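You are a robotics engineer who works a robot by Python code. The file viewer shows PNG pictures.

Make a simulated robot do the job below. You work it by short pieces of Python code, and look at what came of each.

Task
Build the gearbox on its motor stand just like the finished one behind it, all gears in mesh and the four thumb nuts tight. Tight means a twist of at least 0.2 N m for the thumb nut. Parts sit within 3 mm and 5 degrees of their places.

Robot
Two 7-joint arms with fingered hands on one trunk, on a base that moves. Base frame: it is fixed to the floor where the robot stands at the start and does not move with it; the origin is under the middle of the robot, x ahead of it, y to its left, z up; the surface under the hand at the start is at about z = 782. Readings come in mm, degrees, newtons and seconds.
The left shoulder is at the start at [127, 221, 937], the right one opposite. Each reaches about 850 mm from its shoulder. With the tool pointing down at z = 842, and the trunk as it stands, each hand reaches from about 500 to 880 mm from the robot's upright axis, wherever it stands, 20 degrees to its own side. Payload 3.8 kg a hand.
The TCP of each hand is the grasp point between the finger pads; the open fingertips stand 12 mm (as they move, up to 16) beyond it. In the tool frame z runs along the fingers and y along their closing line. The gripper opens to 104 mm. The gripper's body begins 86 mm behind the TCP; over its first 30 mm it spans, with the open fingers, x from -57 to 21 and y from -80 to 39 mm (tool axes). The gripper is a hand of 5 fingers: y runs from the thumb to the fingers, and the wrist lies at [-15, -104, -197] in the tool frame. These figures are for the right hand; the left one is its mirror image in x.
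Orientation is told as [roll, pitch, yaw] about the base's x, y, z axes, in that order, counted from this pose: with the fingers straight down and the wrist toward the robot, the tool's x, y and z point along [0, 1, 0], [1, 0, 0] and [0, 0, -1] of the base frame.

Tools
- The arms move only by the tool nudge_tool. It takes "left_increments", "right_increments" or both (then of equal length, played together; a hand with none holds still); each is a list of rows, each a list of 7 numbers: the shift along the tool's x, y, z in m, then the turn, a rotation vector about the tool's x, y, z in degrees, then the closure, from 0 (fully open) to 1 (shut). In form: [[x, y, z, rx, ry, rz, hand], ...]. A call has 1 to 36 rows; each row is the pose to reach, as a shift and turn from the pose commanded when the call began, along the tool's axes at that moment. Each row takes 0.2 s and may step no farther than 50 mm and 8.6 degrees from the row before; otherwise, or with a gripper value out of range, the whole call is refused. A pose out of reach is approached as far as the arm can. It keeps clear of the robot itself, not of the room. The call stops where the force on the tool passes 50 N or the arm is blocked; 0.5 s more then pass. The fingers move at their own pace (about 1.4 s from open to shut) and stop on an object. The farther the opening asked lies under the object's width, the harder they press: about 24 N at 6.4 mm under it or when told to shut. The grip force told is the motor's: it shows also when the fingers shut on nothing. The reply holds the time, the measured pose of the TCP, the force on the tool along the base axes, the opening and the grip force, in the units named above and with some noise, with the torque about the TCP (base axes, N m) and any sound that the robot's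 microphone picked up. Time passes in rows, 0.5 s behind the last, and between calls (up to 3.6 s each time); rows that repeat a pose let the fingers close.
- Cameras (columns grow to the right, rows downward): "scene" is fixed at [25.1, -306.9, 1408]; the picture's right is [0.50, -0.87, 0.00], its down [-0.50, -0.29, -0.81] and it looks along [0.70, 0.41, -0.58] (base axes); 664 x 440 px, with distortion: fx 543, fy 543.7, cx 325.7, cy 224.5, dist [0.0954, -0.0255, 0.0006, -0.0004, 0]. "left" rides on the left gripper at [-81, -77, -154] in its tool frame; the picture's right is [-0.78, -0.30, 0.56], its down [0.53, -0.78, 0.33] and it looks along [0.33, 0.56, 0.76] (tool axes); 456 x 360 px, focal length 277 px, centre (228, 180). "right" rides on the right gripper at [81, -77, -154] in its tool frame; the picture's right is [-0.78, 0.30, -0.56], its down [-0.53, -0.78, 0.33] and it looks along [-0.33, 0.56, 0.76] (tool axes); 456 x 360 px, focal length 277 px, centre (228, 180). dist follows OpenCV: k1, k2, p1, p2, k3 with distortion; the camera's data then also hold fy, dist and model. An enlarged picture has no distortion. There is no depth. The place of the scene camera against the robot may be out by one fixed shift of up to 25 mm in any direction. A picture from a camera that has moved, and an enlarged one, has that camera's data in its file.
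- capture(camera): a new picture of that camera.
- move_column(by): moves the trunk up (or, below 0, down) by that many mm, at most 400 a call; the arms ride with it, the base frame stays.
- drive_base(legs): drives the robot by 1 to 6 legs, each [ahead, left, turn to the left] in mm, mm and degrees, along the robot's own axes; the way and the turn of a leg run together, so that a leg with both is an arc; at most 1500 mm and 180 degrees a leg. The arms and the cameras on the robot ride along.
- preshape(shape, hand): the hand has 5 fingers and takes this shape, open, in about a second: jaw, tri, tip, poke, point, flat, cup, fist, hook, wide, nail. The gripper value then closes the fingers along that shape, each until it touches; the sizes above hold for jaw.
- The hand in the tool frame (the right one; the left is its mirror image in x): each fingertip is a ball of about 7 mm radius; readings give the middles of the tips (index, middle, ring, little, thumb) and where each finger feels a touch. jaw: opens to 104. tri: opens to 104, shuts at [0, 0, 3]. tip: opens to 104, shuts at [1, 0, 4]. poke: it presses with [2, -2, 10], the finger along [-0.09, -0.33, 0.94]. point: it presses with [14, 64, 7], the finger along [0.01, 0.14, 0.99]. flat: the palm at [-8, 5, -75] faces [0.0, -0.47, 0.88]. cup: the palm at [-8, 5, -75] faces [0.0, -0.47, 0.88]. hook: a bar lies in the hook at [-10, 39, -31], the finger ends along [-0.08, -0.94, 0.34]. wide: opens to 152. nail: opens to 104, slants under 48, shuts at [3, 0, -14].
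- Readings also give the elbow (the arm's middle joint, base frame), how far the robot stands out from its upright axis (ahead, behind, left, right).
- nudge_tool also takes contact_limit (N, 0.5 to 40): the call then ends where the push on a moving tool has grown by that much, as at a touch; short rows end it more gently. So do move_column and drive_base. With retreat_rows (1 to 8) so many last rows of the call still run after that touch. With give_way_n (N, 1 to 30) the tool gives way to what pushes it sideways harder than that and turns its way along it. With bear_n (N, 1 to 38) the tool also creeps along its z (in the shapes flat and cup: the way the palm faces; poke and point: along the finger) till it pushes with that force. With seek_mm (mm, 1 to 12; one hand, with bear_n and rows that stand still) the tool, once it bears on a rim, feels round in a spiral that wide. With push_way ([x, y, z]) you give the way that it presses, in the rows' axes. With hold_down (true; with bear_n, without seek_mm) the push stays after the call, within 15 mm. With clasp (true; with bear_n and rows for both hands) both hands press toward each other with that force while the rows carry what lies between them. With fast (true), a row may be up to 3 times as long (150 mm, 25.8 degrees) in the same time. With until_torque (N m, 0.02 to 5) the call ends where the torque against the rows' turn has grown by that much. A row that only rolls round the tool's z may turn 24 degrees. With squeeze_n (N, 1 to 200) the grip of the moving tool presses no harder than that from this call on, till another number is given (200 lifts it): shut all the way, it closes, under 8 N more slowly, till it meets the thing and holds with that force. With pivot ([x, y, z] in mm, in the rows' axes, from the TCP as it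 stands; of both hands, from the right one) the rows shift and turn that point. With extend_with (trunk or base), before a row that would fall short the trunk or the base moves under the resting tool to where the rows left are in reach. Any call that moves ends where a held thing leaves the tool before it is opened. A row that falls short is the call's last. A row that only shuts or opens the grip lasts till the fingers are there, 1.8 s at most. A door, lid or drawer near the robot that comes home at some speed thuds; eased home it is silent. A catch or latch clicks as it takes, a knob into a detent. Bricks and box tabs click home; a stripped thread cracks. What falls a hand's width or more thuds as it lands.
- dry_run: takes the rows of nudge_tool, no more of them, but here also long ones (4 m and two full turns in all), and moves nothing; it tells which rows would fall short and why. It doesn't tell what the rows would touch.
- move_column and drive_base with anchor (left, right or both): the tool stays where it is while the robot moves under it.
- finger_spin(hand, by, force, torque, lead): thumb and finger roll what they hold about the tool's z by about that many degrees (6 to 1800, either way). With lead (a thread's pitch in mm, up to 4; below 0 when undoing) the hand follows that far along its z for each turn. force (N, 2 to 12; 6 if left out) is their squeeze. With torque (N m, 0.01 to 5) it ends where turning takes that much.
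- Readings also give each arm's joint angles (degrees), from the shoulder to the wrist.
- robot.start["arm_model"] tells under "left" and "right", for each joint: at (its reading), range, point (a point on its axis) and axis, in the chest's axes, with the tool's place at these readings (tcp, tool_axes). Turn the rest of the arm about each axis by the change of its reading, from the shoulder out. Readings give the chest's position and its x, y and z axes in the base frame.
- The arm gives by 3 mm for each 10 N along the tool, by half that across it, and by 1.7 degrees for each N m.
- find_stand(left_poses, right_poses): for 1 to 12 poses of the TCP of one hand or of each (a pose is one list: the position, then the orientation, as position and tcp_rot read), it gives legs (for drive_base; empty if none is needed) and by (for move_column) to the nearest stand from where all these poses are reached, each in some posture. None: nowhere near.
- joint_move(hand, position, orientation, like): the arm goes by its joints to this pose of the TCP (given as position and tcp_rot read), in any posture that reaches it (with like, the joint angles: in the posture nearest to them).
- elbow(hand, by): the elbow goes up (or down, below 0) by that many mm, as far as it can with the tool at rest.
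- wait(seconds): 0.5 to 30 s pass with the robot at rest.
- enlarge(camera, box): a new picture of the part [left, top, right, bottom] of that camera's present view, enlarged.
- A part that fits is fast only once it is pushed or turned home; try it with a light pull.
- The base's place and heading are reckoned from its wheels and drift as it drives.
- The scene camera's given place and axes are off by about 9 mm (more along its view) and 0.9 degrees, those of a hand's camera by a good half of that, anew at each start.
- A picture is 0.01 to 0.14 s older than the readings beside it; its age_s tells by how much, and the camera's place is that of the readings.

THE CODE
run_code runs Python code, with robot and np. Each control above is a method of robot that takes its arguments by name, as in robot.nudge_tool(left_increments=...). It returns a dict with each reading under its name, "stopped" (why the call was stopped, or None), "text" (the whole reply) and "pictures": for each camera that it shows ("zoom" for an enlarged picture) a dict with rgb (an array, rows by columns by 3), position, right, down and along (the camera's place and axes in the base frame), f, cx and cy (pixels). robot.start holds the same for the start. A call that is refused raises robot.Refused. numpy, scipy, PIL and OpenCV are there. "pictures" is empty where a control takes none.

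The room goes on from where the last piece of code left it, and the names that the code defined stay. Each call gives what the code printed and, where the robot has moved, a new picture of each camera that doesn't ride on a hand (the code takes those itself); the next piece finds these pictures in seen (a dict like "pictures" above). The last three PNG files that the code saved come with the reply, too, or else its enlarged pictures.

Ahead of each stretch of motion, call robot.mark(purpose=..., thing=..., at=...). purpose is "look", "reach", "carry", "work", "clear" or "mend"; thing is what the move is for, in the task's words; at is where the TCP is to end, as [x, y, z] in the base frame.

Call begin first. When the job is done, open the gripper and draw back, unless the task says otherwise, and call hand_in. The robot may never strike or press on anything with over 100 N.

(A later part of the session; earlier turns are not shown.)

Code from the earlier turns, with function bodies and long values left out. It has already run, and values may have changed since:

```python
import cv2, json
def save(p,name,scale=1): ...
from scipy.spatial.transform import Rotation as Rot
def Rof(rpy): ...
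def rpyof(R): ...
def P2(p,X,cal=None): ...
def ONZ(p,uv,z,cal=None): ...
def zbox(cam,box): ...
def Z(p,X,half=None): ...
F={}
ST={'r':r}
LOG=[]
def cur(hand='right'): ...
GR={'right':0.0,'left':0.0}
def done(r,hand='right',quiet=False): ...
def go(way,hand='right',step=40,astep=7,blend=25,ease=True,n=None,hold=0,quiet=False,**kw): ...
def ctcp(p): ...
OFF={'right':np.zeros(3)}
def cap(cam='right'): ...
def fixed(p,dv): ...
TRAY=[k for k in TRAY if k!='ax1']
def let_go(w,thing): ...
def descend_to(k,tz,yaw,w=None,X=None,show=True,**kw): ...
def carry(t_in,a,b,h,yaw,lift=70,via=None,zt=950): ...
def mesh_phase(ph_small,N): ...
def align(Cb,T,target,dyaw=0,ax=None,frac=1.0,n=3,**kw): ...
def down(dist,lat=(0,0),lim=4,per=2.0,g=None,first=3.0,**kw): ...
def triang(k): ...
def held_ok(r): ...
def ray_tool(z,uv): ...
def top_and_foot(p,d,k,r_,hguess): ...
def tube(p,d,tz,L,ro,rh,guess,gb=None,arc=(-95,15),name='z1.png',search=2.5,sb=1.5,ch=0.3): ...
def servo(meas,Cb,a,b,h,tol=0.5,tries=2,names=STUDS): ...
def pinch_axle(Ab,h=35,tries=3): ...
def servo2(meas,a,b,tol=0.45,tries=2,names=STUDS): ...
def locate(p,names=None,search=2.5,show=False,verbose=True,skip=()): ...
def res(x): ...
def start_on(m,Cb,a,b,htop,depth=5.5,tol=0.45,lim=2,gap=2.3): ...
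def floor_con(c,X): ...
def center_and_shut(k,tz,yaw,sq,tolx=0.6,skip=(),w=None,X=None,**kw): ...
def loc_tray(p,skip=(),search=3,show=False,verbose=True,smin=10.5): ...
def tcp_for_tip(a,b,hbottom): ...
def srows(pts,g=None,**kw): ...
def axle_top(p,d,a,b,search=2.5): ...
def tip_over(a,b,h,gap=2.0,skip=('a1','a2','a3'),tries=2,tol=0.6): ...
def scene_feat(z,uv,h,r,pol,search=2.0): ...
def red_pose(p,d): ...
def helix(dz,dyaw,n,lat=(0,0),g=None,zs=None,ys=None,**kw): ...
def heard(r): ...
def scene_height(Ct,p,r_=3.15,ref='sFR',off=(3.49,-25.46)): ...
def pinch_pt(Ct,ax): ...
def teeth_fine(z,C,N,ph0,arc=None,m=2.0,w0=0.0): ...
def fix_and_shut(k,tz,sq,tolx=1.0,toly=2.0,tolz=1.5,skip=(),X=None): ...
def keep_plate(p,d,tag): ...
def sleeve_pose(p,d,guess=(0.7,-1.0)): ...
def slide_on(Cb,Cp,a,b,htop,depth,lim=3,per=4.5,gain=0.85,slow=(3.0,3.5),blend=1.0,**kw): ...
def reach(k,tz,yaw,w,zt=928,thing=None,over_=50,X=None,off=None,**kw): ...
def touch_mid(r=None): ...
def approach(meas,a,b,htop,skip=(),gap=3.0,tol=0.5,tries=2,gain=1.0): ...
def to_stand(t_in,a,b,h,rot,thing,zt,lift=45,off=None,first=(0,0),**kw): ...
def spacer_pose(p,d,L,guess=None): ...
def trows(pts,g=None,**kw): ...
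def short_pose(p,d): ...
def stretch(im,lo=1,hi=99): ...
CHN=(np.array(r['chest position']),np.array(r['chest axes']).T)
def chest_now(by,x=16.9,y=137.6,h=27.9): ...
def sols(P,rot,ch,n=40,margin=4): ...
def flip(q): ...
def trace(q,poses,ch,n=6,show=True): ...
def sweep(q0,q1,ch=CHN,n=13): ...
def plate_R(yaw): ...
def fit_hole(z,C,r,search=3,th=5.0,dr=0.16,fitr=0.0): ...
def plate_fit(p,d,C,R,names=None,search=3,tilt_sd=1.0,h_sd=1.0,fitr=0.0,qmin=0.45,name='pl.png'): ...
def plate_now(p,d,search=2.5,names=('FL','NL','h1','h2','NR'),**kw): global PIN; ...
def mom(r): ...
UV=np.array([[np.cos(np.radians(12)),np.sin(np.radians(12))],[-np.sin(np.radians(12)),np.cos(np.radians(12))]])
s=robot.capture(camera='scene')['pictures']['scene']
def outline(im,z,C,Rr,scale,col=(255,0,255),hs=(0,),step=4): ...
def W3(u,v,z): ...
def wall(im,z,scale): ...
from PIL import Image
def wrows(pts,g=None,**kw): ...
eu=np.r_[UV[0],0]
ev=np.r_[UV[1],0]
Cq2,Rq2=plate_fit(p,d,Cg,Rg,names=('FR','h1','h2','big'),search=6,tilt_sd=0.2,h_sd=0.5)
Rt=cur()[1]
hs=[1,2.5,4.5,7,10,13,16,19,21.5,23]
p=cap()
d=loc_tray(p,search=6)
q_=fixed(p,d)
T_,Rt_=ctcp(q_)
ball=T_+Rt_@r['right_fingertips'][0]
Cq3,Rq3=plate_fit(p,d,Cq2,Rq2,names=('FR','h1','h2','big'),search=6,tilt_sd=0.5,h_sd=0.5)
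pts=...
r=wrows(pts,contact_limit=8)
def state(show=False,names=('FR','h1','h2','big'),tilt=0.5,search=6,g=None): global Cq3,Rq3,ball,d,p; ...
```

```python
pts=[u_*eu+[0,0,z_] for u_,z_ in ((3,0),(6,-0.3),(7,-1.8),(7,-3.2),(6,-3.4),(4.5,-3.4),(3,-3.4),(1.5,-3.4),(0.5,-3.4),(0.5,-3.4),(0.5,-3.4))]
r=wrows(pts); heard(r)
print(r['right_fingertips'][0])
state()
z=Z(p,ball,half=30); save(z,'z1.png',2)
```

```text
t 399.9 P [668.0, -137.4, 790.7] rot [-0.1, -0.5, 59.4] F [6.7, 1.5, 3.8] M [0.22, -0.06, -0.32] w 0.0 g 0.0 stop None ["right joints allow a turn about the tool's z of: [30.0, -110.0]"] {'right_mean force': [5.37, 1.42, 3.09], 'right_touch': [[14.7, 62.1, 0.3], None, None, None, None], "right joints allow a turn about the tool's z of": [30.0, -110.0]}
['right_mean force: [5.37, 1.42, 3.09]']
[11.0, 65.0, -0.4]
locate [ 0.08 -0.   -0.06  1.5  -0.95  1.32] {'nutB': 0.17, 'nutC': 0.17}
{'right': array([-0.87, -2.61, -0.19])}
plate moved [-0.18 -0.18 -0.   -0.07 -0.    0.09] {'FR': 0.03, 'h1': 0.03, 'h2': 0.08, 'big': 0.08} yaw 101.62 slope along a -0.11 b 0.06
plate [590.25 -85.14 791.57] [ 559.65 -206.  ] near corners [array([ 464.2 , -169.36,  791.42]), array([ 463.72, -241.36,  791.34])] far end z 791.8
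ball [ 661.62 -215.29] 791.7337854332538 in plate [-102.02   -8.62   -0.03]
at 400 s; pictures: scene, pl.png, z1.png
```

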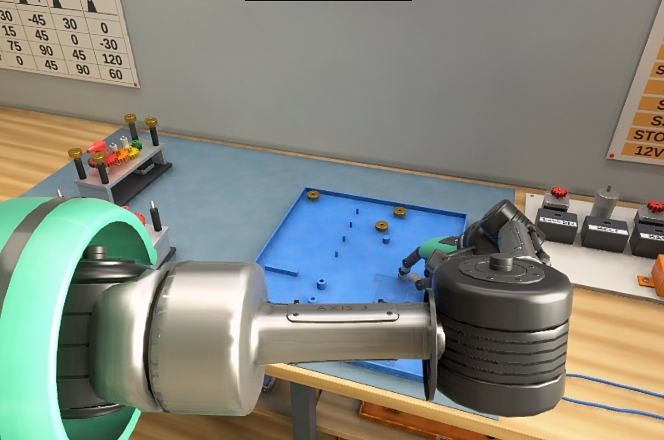

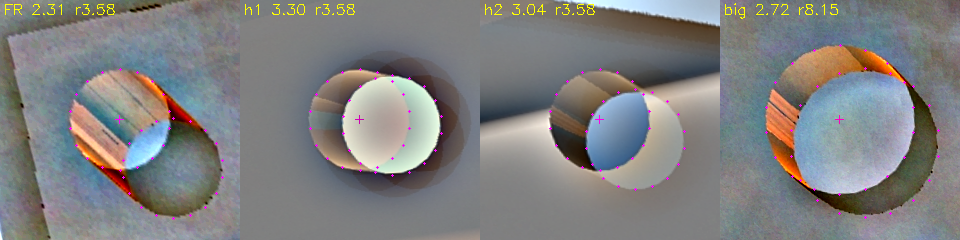

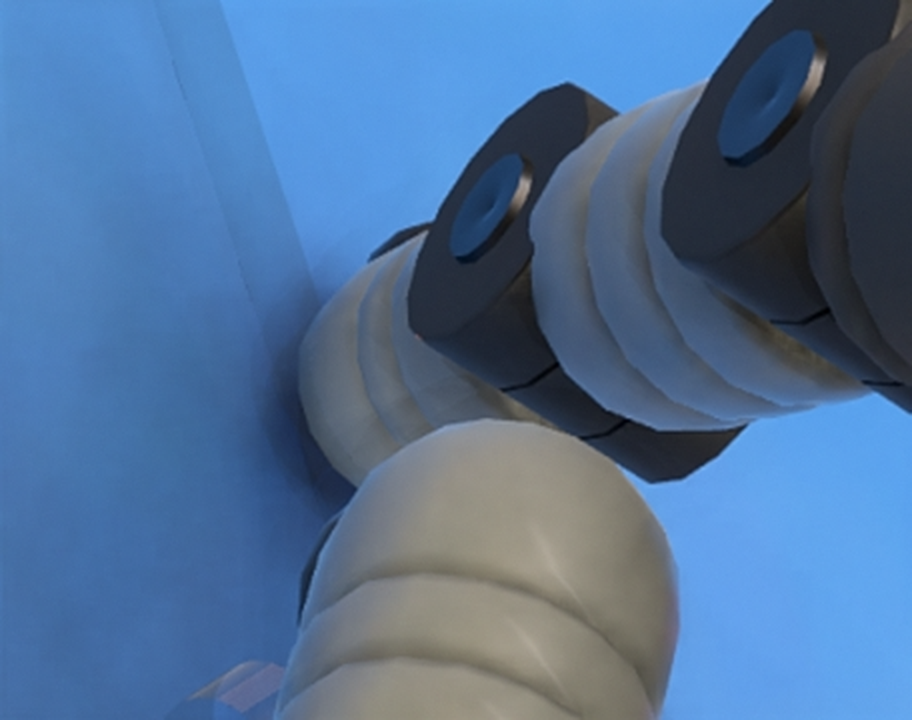

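```python
robot.mark(purpose="work",thing="clear plate",at=(cur()[0]+[0,0,24]).tolist())
hs=[0.6,1.3,2.0,2.8,3.6,4.5,5.5,6.6,7.8,9,9,9]
pts=[-min(h_/3,1)*0.5*eu+[0,0,h_] for h_ in hs]
r=wrows(pts); heard(r)
print(r['right_fingertips'][0])
def tilted(C,Rr,rise):
    piv=C+Rr@[95.7,0,0]; cur_=(C+Rr@[-95.7,0,0])[2]-piv[2]; an=np.arcsin(rise/191.4)-np.arcsin(cur_/191.4)
    Q=Rot.from_rotvec(-an*Rr[:,1]).as_matrix(); Rn=Q@Rr
    if Rn[2,0]>Rr[2,0] and an>0: Q=Q.T; Rn=Q@Rr
    return piv+Q@(C-piv),Rn
Cfl,Rfl=Cq3.copy(),Rq3.copy()
state(tilt=2,g=tilted(Cq3,Rq3,3))
z=Z(p,ball,half=50); save(z,'z1.png',2)
```

```text
t 402.8 P [663.6, -140.0, 797.8] rot [0.1, 0.0, 60.0] F [-0.5, 0.4, -0.3] M [0.03, -0.01, 0.05] w 95.9 g 0.0 stop None ["right joints allow a turn about the tool's z of: [30.0, -120.0]"] {'right_mean force': [0.1, -0.03, 0.88], 'right_touch': [[13.1, 61.0, 7.5], None, None, None, None], "right joints allow a turn about the tool's z of": [30.0, -120.0]}
['right_mean force: [0.1, -0.03, 0.88]']
[12.9, 60.8, 0.8]
locate [0. 0. 0. 0. 0. 0.] NONE
{'right': array([ 0.76, -4.8 ,  0.62])}
plate moved [-3.58 -0.36 -1.74 -0.29  0.71  0.66] {'FR': 0.01, 'h1': 0.02, 'h2': 0.04, 'big': 0.01} yaw 102.29 slope along a -0.14 b -0.08
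plate [586.67 -85.5  791.14] [ 556.07 -205.6 ] near corners [array([ 460.19, -170.08,  790.85]), array([ 460.55, -242.08,  790.95])] far end z 791.4
ball [ 650.81 -215.94] 796.2096173526712 in plate [-94.7  -10.82   4.82]
at 403 s; pictures: scene, pl.png, z1.png
```

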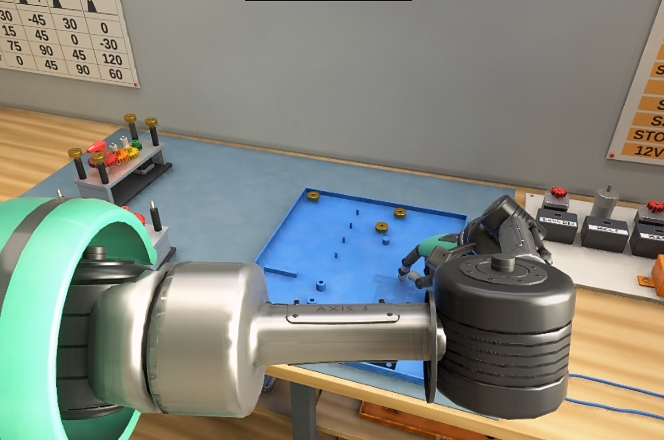

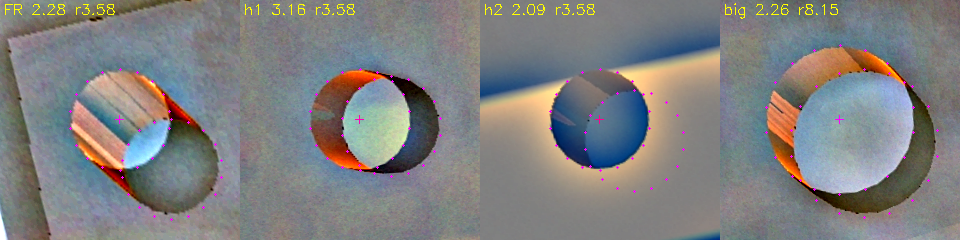

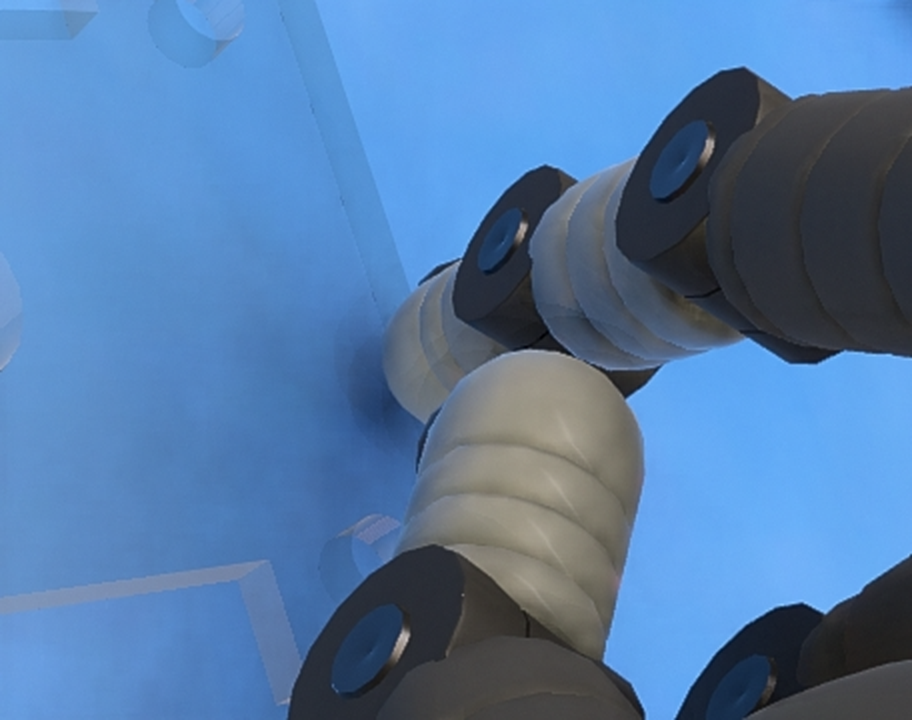

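```python
d=loc_tray(p,search=8,show=True); print(OFF)
Cq3,Rq3=plate_fit(p,d,Cfl,Rfl,names=('FR','h1','h2','big'),search=6,tilt_sd=0.3,h_sd=0.6)
print(Cq3,UV@Cq3[:2],[UV@(Cq3+Rq3@[95.7,b_,0])[:2] for b_ in (36,-36)])
# pad give against force, from the log
for x in LOG:
    if x.get('right_gripper_force',0)>1 and x['right_shape']=='tip' and x.get('right_touch'): print(x['clock'],x['right_gripper_width'],x['right_gripper_force'],end=' | ')
print()
thP=np.array([0,-60,2.]); q=ST['r']['right_joint angles']
for yaw in (25,15):
    Rw=Rof([0,0,yaw])@Rot.from_rotvec([-8,0,0],degrees=True).as_matrix(); rp=rpyof(Rw)
    T=W3(669.5,-213,825)-Rw@thP; print(yaw,rp,T)
    trace(q,[('up',cur()[0]+[5,0,25],[0,0,58]),('over',T,rp),('down',T-[0,0,33],rp),('swung',T-25*eu-75*ev+[0,0,-9],rp),('pinch',np.array([590,-128,830.]),[0,0,78])],CHN,n=4)
pl=cap('left'); save(pl,'l.png',2)
```

```text
locate [ 0.07  0.02 -0.1   4.75 -0.46  2.26] {'nutB': 0.28, 'nutC': 0.29}
{'right': array([-4.48, -5.55, -0.56])}
plate moved [ 1.61  0.29  0.53  0.04 -0.04  0.76] {'FR': 0.01, 'h1': 0.03, 'h2': 0.04, 'big': 0.0} yaw 102.38 slope along a -0.16 b 0.09
[591.86 -84.85 792.1 ] [ 561.29 -206.05] [array([ 465.35, -170.7 ]), array([ 465.83, -242.69])]
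16.3 7.3 12.0 | 19.6 6.5 12.2 | 21.0 6.5 12.4 | 21.6 6.5 11.6 | 22.3 6.5 11.8 | 24.9 5.3 11.9 | 25.9 5.7 18.0 | 27.0 5.6 18.1 | 27.9 5.4 18.5 | 36.5 0.5 10.2 | 40.3 2.5 6.2 | 42.1 2.5 6.0 | 45.4 2.0 9.6 | 46.7 1.3 13.6 | 54.2 20.9 12.1 | 57.5 17.4 11.9 | 58.4 17.4 12.4 | 63.2 17.3 12.0 | 74.5 2.1 10.0 | 75.8 0.2 5.6 | 76.3 0.2 5.4 | 78.8 1.7 12.6 | 86.9 4.8 11.3 | 90.2 5.0 6.3 | 91.7 4.3 6.3 | 104.1 8.0 8.1 | 108.4 8.1 7.9 | 109.4 8.1 7.9 | 109.7 8.1 8.0 | 110.1 8.1 8.3 | 114.2 8.7 4.8 | 119.8 0.2 9.9 | 121.5 0.2 9.8 | 128.6 15.0 3.1 | 131.7 14.3 3.1 | 132.7 14.3 2.9 | 134.4 14.4 3.0 | 141.9 0.0 9.4 | 145.0 0.0 9.5 | 146.3 0.0 9.6 | 149.4 0.0 9.0 | 158.7 10.3 2.7 | 163.2 9.8 3.0 | 164.2 9.8 3.3 | 164.5 9.8 3.0 | 164.8 9.8 3.3 | 166.6 9.8 3.6 | 178.2 12.8 3.8 | 182.3 5.6 3.7 | 183.5 5.6 3.7 | 185.8 3.9 3.9 | 199.4 8.1 9.6 | 201.8 8.0 9.9 | 203.0 4.9 16.3 | 205.3 4.9 16.1 | 206.6 6.1 16.6 | 208.3 6.6 16.4 | 209.9 6.6 16.2 | 211.0 7.4 4.9 | 211.6 7.0 4.1 | 212.1 6.5 3.8 | 212.6 6.6 3.9 | 214.7 6.5 3.9 | 216.6 4.8 1.6 | 217.9 4.8 2.1 | 219.7 4.8 1.9 | 221.9 6.0 8.0 | 222.9 7.6 2.0 | 223.5 5.2 1.3 | 225.0 5.2 1.9 | 229.1 10.3 6.1 | 230.9 8.2 6.1 | 233.5 8.2 5.8 | 234.5 9.6 2.2 | 235.2 10.8 1.2 | 235.7 10.8 1.7 | 237.6 10.9 1.6 | 239.2 10.9 1.2 | 244.9 9.6 3.2 | 248.5 8.4 2.9 | 252.2 8.5 2.9 | 259.8 9.4 2.7 | 263.5 6.7 2.8 | 265.8 7.7 2.7 | 266.4 7.7 3.2 | 269.5 7.0 3.1 | 276.5 8.5 2.8 | 279.5 7.3 2.8 | 280.4 7.3 3.1 | 282.0 5.8 3.3 | 282.8 5.8 3.0 | 283.0 5.8 3.1 | 283.4 5.9 3.1 | 284.0 6.3 2.8 | 286.2 6.6 3.1 | 288.6 6.6 2.9 | 295.0 8.9 2.9 | 298.5 5.6 2.8 | 299.5 5.6 3.6 | 302.7 4.2 3.5 | 310.7 10.0 3.3 | 314.5 8.9 3.1 | 315.6 8.9 2.7 | 316.2 8.9 3.4 | 317.5 8.9 3.0 | 324.2 9.7 3.3 | 327.7 9.3 2.0 | 328.7 9.3 1.7 | 329.6 9.3 2.0 | 330.7 9.4 2.0 | 350.9 43.0 5.1 | 370.1 44.1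 1.6 | 375.9 66.1 3.0 | 
25 [-0. -8. 25.] [752.75 -44.16 835.33]
up           [ 65.  95. -73.  82. 129. -49. -61.] elbow [ 315. -285. 1115.] err 0.2
over         [ 67.  84. -68.  89.  78. -33.  13.] elbow [ 353. -258. 1086.] err 0.4
down         [ 64.  82. -70.  87.  76. -29.  13.] elbow [ 358. -253. 1078.] err 0.1
swung        [ 63.  91. -70.  85.  98. -28.  -8.] elbow [ 329. -277. 1104.] err 0.3
pinch        [ 66. 104. -76.  94. 136. -56. -79.] elbow [ 280. -299. 1139.] err 0.2
15 [-0. -8. 15.] [756.28 -53.84 835.33]
up           [ 65.  95. -73.  82. 129. -49. -61.] elbow [ 315. -285. 1115.] err 0.2
over         [ 65.  84. -67.  91.  63. -37.  33.] elbow [ 353. -259. 1086.] err 0.1
down         [ 63.  82. -69.  89.  60. -33.  35.] elbow [ 357. -254. 1077.] err 0.2
swung        [ 62.  92. -69.  88.  79. -28.  18.] elbow [ 326. -278. 1106.] err 0.3
pinch        [ 68. 104. -77.  94. 135. -56. -79.] elbow [ 280. -300. 1137.] err 0.4
at 403 s; pictures: loc.png, pl.png, l.png
```

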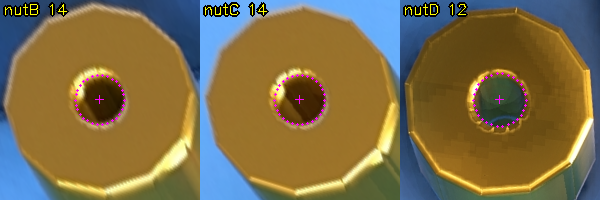

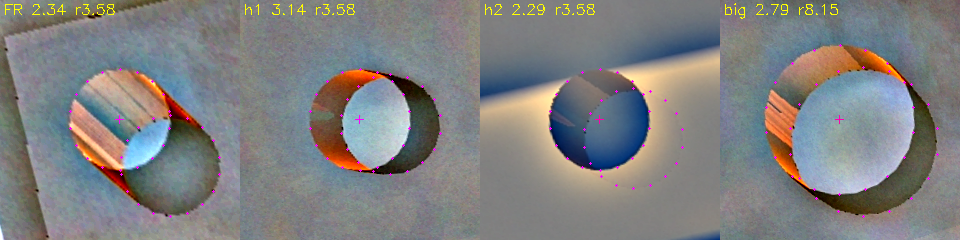

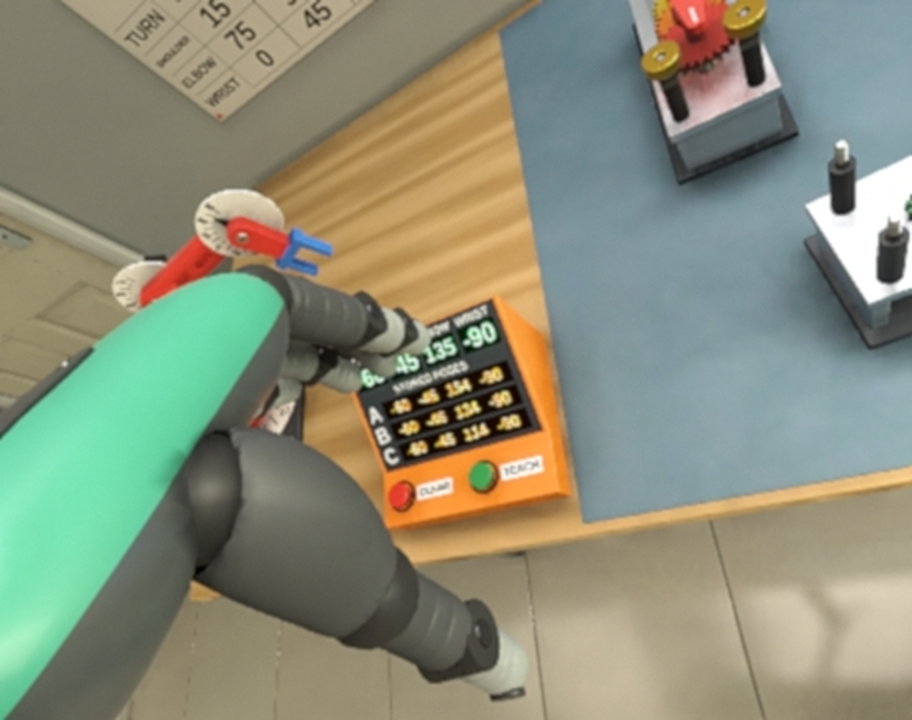

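```python
s2=cap('scene'); s['cam']='scene'
def patch_shift(A,B,c,h=9):
    a=cv2.cvtColor(A,cv2.COLOR_RGB2GRAY).astype(np.float32); b=cv2.cvtColor(B,cv2.COLOR_RGB2GRAY).astype(np.float32)
    a=cv2.resize(a,None,fx=8,fy=8,interpolation=cv2.INTER_CUBIC); b=cv2.resize(b,None,fx=8,fy=8,interpolation=cv2.INTER_CUBIC)
    x,y=int(c[0]*8),int(c[1]*8); H=h*8; t=a[y-H:y+H,x-H:x+H]; w=b[y-H-56:y+H+56,x-H-56:x+H+56]
    m=cv2.matchTemplate(w,t,cv2.TM_CCOEFF_NORMED); j,i=np.unravel_index(m.argmax(),m.shape); return np.array([i-56,j-56])/8,m.max()
for nm,c,zz in (('nutA',(313,195),797),('nutB',(400,211),797),('nutC',(382,225),797),('holder',(322,284),797),('bar',(282,271),797),('model',(130,119),905),('stud',(153,205),900)):
    sh,qq=patch_shift(s['rgb'],s2['rgb'],c)
    X0=ONZ(s2,np.array(c,float),zz); X1=ONZ(s2,np.array(c,float)+sh,zz); print(nm,sh,round(qq,2),(X1-X0)[:2],'uv',UV@(X1-X0)[:2])
```

```text
nutA [0. 1.] 0.95 [-3.33 -2.01] uv [-3.67 -1.27]
nutB [0.25 1.5 ] 0.94 [-4.67 -2.58] uv [-5.1  -1.56]
nutC [-0.25  1.5 ] 0.95 [-4.74 -1.7 ] uv [-4.99 -0.67]
holder [-1.    1.75] 0.97 [-4.6  -0.75] uv [-4.65  0.22]
bar [-3.88  0.88] 0.99 [-5.27  4.5 ] uv [-4.22  5.5 ]
model [0. 0.] 1.0 [0. 0.] uv [0. 0.]
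stud [0. 0.] 1.0 [0. 0.] uv [0. 0.]
at 403 s; pictures: none, as the robot has not moved
```

```python
TS=np.r_[UV.T@[-4.8,-0.9],0]
for k in TRAY: F[k]=F[k]+TS
Cq3=Cfl+TS; Rq3=Rfl.copy()
yaw=25; Rw=Rof([0,0,yaw])@Rot.from_rotvec([-8,0,0],degrees=True).as_matrix()
Bt=Cq3+Rq3@[-95.7-15,-7,0]; Bt[2]=822
T=Bt-Rw@thP+[-1,-2.5,-0.7]
robot.mark(purpose="mend",thing="clear plate",at=(T-[0,0,29]).tolist())
r=go([(cur()[0]+[8,4,26],None),(T,Rw)],blend=20)
r=done(robot.preshape(shape='tri',hand='right')); GR['right']=0.0
print(r['right_fingertips'], r['right_joint angles'])
p=cap(); d=loc_tray(p,search=6,show=True); print(OFF)
Cq3,Rq3=plate_fit(p,d,Cq3,Rq3,names=('FR','NR','h1','h2','big'),search=6,tilt_sd=0.3,h_sd=0.6)
T_,Rt_=ctcp(fixed(p,d)); ball=T_+Rt_@r['right_fingertips'][4]; print('thumb',ball,Rq3.T@(ball-Cq3))
save(p,'r.png',2)
```

```text
t 404.9 P [747.4, -47.1, 832.1] rot [-0.2, -8.1, 24.9] F [0.2, -0.8, 1.4] M [0.01, 0.04, -0.02] w 0.1 g 0.1 stop None ["right joints allow a turn about the tool's z of: [160.0, 0.0]"] {"right joints allow a turn about the tool's z of": [160.0, 0.0]}
t 405.8 P [747.5, -47.4, 832.0] rot [-0.2, -8.0, 24.9] F [0.6, 0.0, 0.0] M [0.0, 0.03, 0.01] w 93.8 g 0.0 stop None [] {}
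[[8.5, 59.5, 3.1], [-9.0, 51.2, 4.3], [-25.2, -5.9, -57.0], [-36.7, -8.5, -62.7], [1.3, -54.0, 3.0]] [65.2, 85.7, -67.4, 90.7, 77.0, -32.7, 13.9]
locate [ 0.08 -0.05 -0.1  -0.11  0.14  0.67] {'nutB': 0.2, 'nutC': 0.2}
{'right': array([-1.15, -2.22, -0.22])}
plate moved [ 2.17  1.69  0.    0.   -0.    0.24] {'FR': 0.0} yaw 101.87 slope along a -0.11 b 0.06
thumb [700.19 -66.9  821.88] [-113.72   -5.01   30.08]
at 407 s; pictures: scene, loc.png, pl.png, r.png
```

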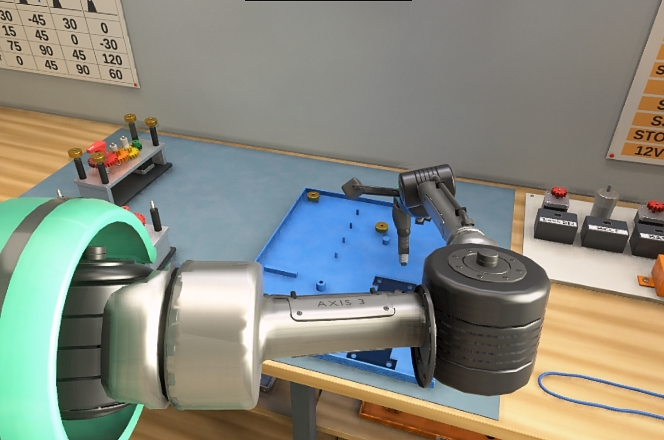

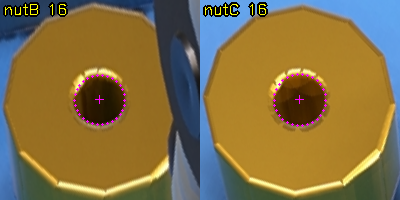

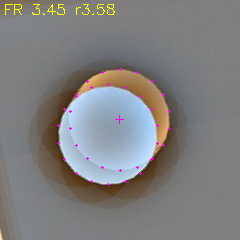

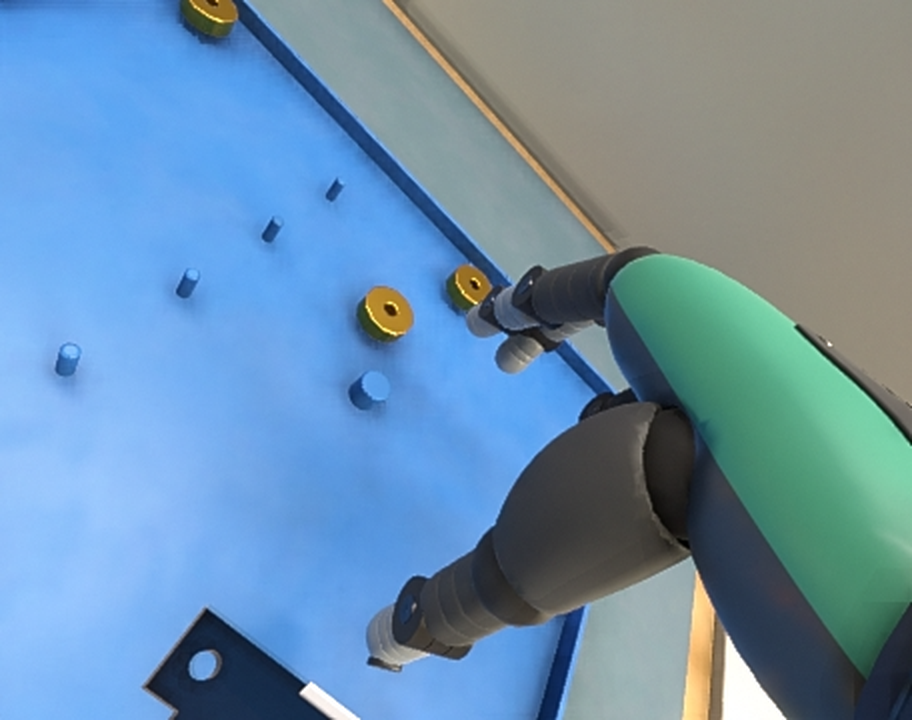

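```python
z=zbox('right',[160,290,236,350]); 
im=cv2.resize(z['rgb'],None,fx=2,fy=2,interpolation=cv2.INTER_CUBIC)
for tp in ([0.3,-59.5,2.3],):
    X=ctcp(z)[0]+ctcp(z)[1]@tp; uv=P2(z,X)*2; rr=6.85*z['f']/np.linalg.norm(X-z['position'])*2
    cv2.circle(im,(int(uv[0]),int(uv[1])),int(rr),(0,255,0),1)
    for an in (45,60,75):
        for sx in (-3.7,3.7):
            Y=X+ctcp(z)[1]@[sx,-8.8*np.sin(np.radians(an)),8.8*np.cos(np.radians(an))]; uv=P2(z,Y)*2
            cv2.circle(im,(int(uv[0]),int(uv[1])),3,(255,0,255),-1); cv2.putText(im,str(an),(int(uv[0])+4,int(uv[1])),cv2.FONT_HERSHEY_SIMPLEX,0.5,(255,0,255),1)
Image.fromarray(im).save('z1.png')
zs=zbox('scene',[350,220,460,293]); save(zs,'z2.png',2)
```

```text
at 410 s; pictures: z1.png, z2.png
```

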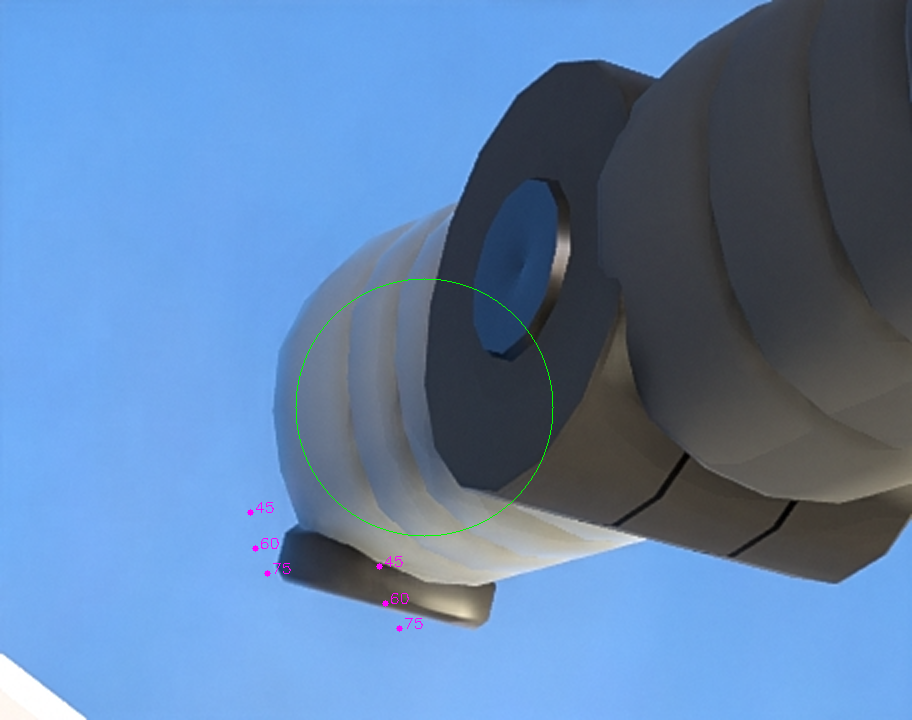

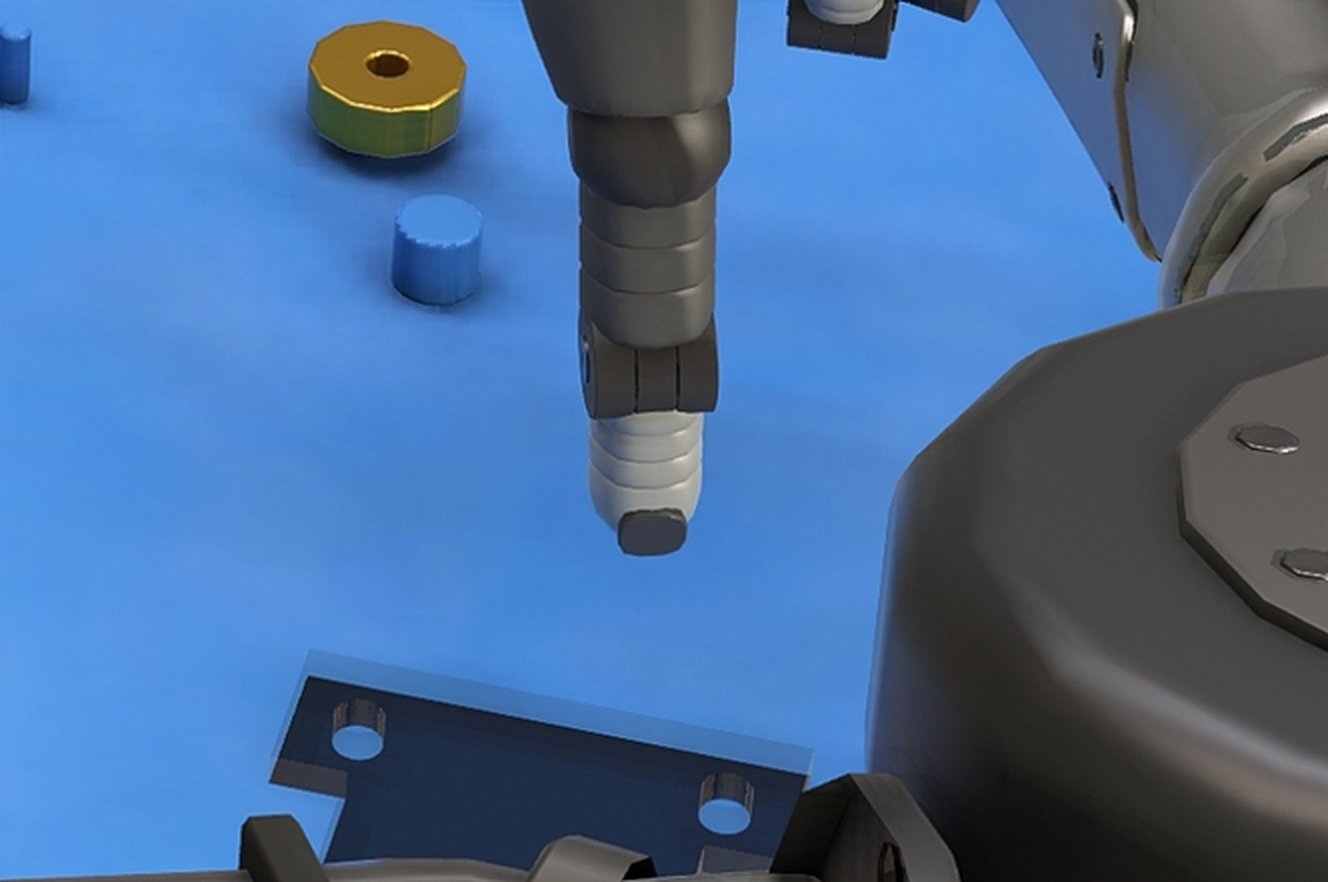

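```python
lat=4*eu-2*ev
pts=[lat*0.4+[0,0,-4],lat*0.8+[0,0,-9],lat+[0,0,-14],lat+[0,0,-19],lat+[0,0,-23]]+[lat+[0,0,-z_] for z_ in (25,26.2,27.2,28,28.8,29.6,30.4,31.2,32)]
r=wrows(pts,contact_limit=2.0)
print(r['right_fingertips'])
p=cap(); d=loc_tray(p,search=6); print(OFF)
T_,Rt_=ctcp(fixed(p,d)); ball=T_+Rt_@r['right_fingertips'][4]; print('thumb',ball,Rq3.T@(ball-Cq3))
z=zbox('right',[130,280,236,360]); save(z,'z1.png',2)
zs=zbox('scene',[350,240,460,313]); save(zs,'z2.png',2)
```

```text
t 414.8 P [752.9, -49.3, 801.5] rot [-0.1, -7.9, 24.9] F [0.4, 0.3, 2.7] M [-0.06, 0.05, 0.01] w 94.5 g 0.1 stop stopped in row 14 (right hand): the force on the tool changed by as much as was asked; the commanded pose now lies on the row's line, as far along as the tool got ["right joints allow a turn about the tool's z of: [0.0, 0.0]", "stopped in row 14 (right hand): the force on the tool changed by as much as was asked; the commanded pose now lies on the row's line, as far along as the tool got"] {'right_touch': [None, None, None, None, [1.0, -61.4, 7.9]], "right joints allow a turn about the tool's z of": [0.0, 0.0]}
[[8.5, 59.5, 3.1], [-9.4, 59.4, 4.5], [-24.8, -7.1, -56.3], [-36.2, -8.1, -61.6], [0.3, -60.1, 1.3]]
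locate [ 0.11  0.   -0.08  1.33 -0.65  0.63] {'nutB': 0.18, 'nutC': 0.18}
{'right': array([-0.53, -3.4 , -0.59])}
thumb [699.76 -71.26 792.63] [-112.34   -9.23    0.85]
at 417 s; pictures: scene, z1.png, z2.png
```

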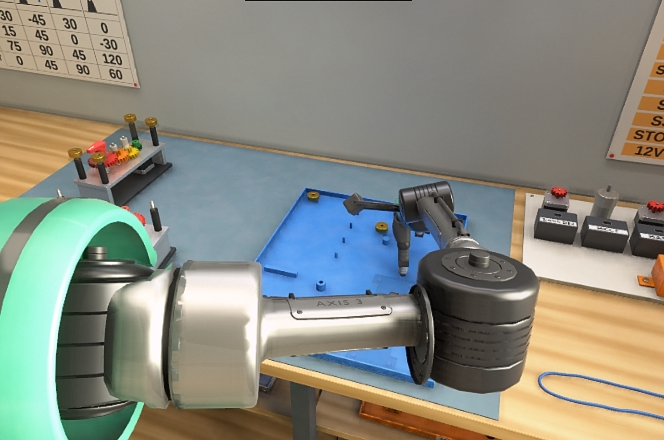

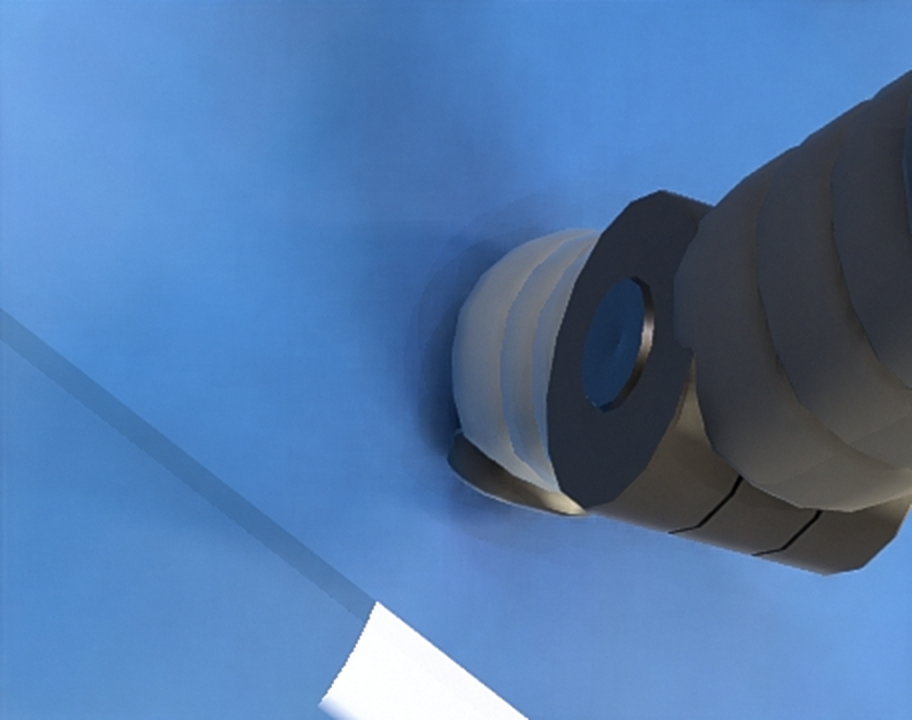

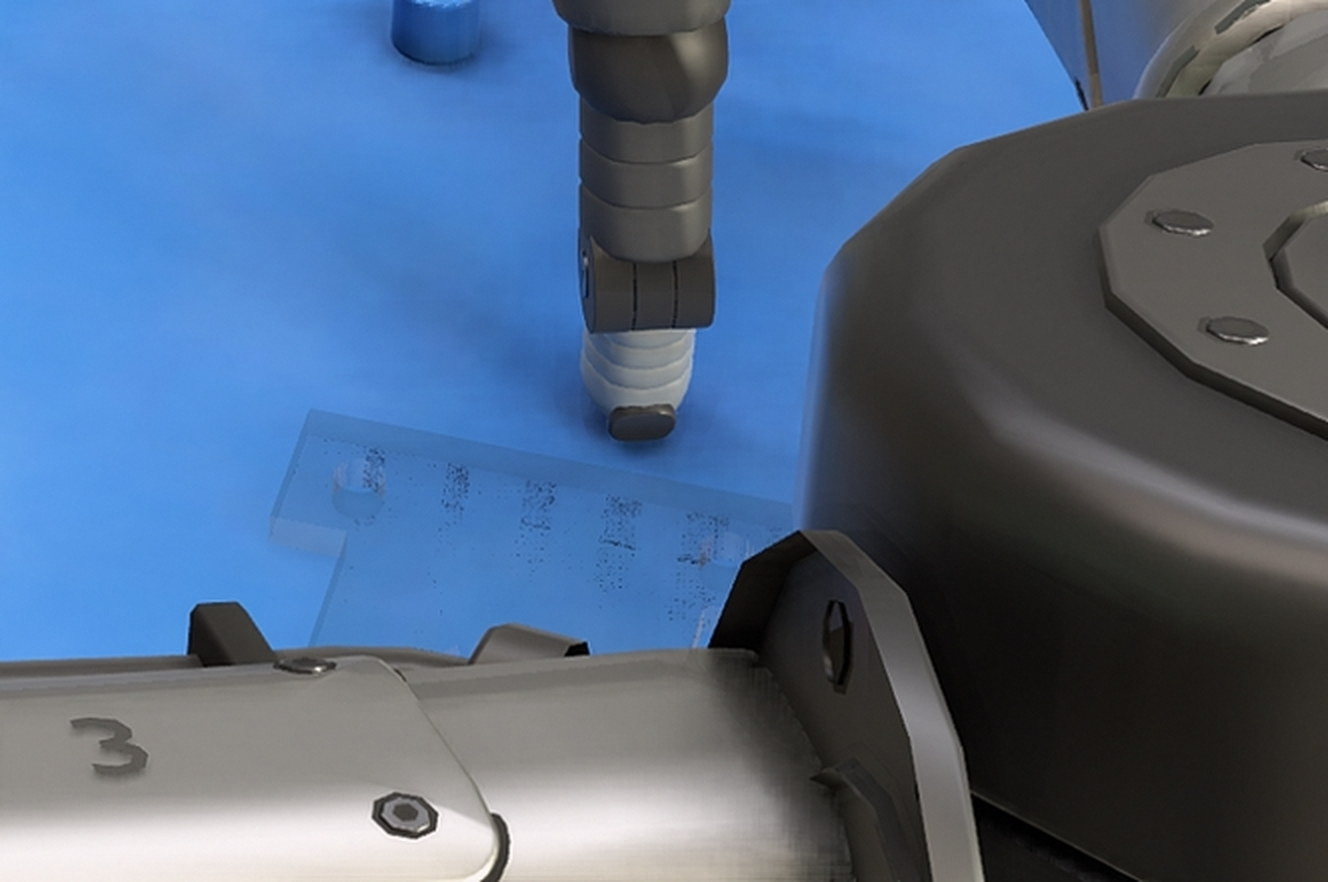

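```python
r=done(robot.wait(seconds=0.5)); print(r['right_fingertips'][4])
z=zbox('right',[160,290,236,350]); 
im=cv2.resize(z['rgb'],None,fx=2,fy=2,interpolation=cv2.INTER_CUBIC)
X=ctcp(z)[0]+ctcp(z)[1]@[0.3,-59.5,2.3]; uv=P2(z,X)*2; rr=6.85*z['f']/np.linalg.norm(X-z['position'])*2
cv2.circle(im,(int(uv[0]),int(uv[1])),int(rr),(0,255,0),1)
Image.fromarray(im).save('z1.png')
```

```text
t 419.0 P [751.9, -48.4, 802.0] rot [-0.1, -7.8, 24.8] F [-0.2, -0.2, 1.7] M [-0.06, 0.14, 0.0] w 90.9 g 0.2 stop None [] {'right_mean force': [0.14, 0.15, 2.68], 'right_touch': [None, None, None, None, [4.1, -61.7, 9.9]]}
[-0.2, -55.1, 2.0]
at 419 s; pictures: scene, z1.png
```

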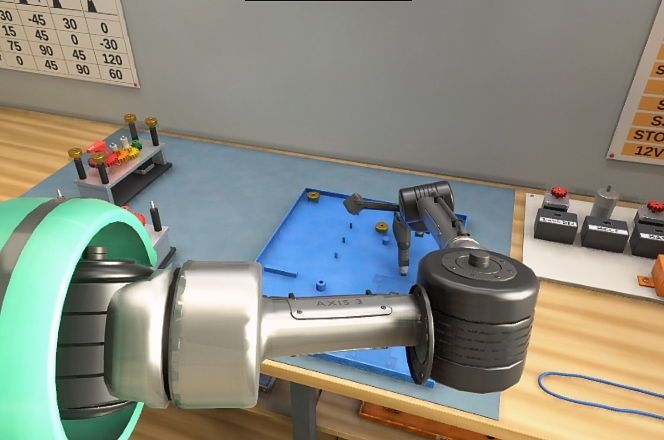

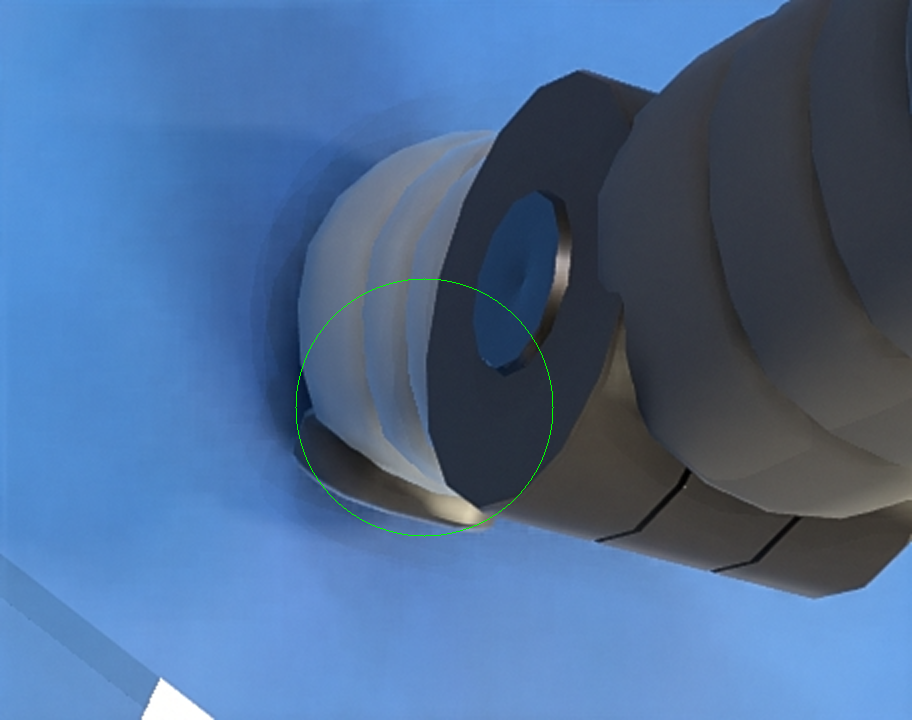

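```python
for x in LOG[-3:]: print(x['clock'],x['right_gripper_width'],x['right_fingertips'])
print(r['text'])
```

```text
405.8 93.8 [[8.5, 59.5, 3.1], [-9.0, 51.2, 4.3], [-25.2, -5.9, -57.0], [-36.7, -8.5, -62.7], [1.3, -54.0, 3.0]]
414.8 94.5 [[8.5, 59.5, 3.1], [-9.4, 59.4, 4.5], [-24.8, -7.1, -56.3], [-36.2, -8.1, -61.6], [0.3, -60.1, 1.3]]
419.0 90.9 [[8.5, 59.5, 3.1], [-9.4, 59.4, 4.5], [-24.8, -7.1, -56.3], [-36.2, -8.1, -61.6], [-0.2, -55.1, 2.0]]
clock: 419.0
left_position: [290.0, 617.8, 1042.1]
left_tcp_rot: [0.0, 0.0, 27.8]
left_force: [-0.1, -0.3, 0.1]
left_mean force: [0.02, 0.05, -0.11]
left_moment: [0.03, -0.01, 0.0]
left_gripper_width: 103.9
left_gripper_force: 0.1
left_shape: jaw
left_fingertips: [[-6.2, 57.8, 2.6], [11.4, 58.9, 3.8], [28.0, 60.3, -0.7], [43.0, 56.9, -19.5], [-0.2, -60.1, 1.7]]
left_joint angles: [91.6, 82.1, -55.4, 125.3, 78.8, -84.1, 41.9]
left_elbow: [-107.3, 645.7, 1113.2]
right_position: [751.9, -48.4, 802.0]
right_tcp_rot: [-0.1, -7.8, 24.8]
right_force: [-0.2, -0.2, 1.7]
right_mean force: [0.14, 0.15, 2.68]
right_moment: [-0.06, 0.14, 0.0]
right_gripper_width: 90.9
right_gripper_force: 0.2
right_shape: tri
right_fingertips: [[8.5, 59.5, 3.1], [-9.4, 59.4, 4.5], [-24.8, -7.1, -56.3], [-36.2, -8.1, -61.6], [-0.2, -55.1, 2.0]]
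right_touch: [-, -, -, -, [4.1, -61.7, 9.9]]
right_joint angles: [63.0, 83.0, -68.4, 87.2, 76.4, -29.6, 13.3]
right_elbow: [359.4, -255.3, 1077.5]
trunk travel left (down, up): [-189.0, 268.0]
robot x, y, heading: [16.9, 137.6, 27.9]
stands out: [639.0, 385.0, 577.0, 571.0]
chest position: [35.8, 149.1, 1113.7]
chest axes: [[0.8698, 0.4566, -0.1872], [-0.4648, 0.8854, -0.0002], [0.1656, 0.0872, 0.9823]]
at 419 s; pictures: none, as the robot has not moved
```

```python
pts=[-s_*eu+[0,0,h_] for s_,h_ in ((0,0.6),(0.8,0.6),(1.8,0.4),(2.8,0.2),(3.8,0),(4.6,0),(5.2,0),(5.2,0),(5.2,0),(5.2,0))]
r=wrows(pts,g=0.0); print(r['right_fingertips'])
def thumbpic():
    z=zbox('right',[150,280,250,360]); 
    im=cv2.resize(z['rgb'],None,fx=2,fy=2,interpolation=cv2.INTER_CUBIC)
    X=ctcp(z)[0]+ctcp(z)[1]@[0.3,-59.5,2.3]; uv=P2(z,X)*2; rr=6.85*z['f']/np.linalg.norm(X-z['position'])*2
    cv2.circle(im,(int(uv[0]),int(uv[1])),int(rr),(0,255,0),1)
    Image.fromarray(im).save('z1.png')
    zs=zbox('scene',[350,235,460,308]); save(zs,'z2.png',2)
thumbpic()
```

```text
t 423.3 P [747.1, -49.4, 801.8] rot [-0.2, -7.9, 25.0] F [-0.1, -0.1, 1.3] M [-0.04, 0.04, 0.0] w 90.9 g 0.1 stop None ["right joints allow a turn about the tool's z of: [0.0, 0.0]"] {'right_mean force': [0.34, 0.05, 0.84], 'right_touch': [None, None, None, None, [5.0, -62.3, 8.9]], "right joints allow a turn about the tool's z of": [0.0, 0.0]}
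[[8.5, 59.5, 3.1], [-9.4, 59.4, 4.5], [-24.8, -7.1, -56.3], [-36.2, -8.1, -61.6], [1.1, -55.1, 2.5]]
at 424 s; pictures: scene, z1.png, z2.png
```

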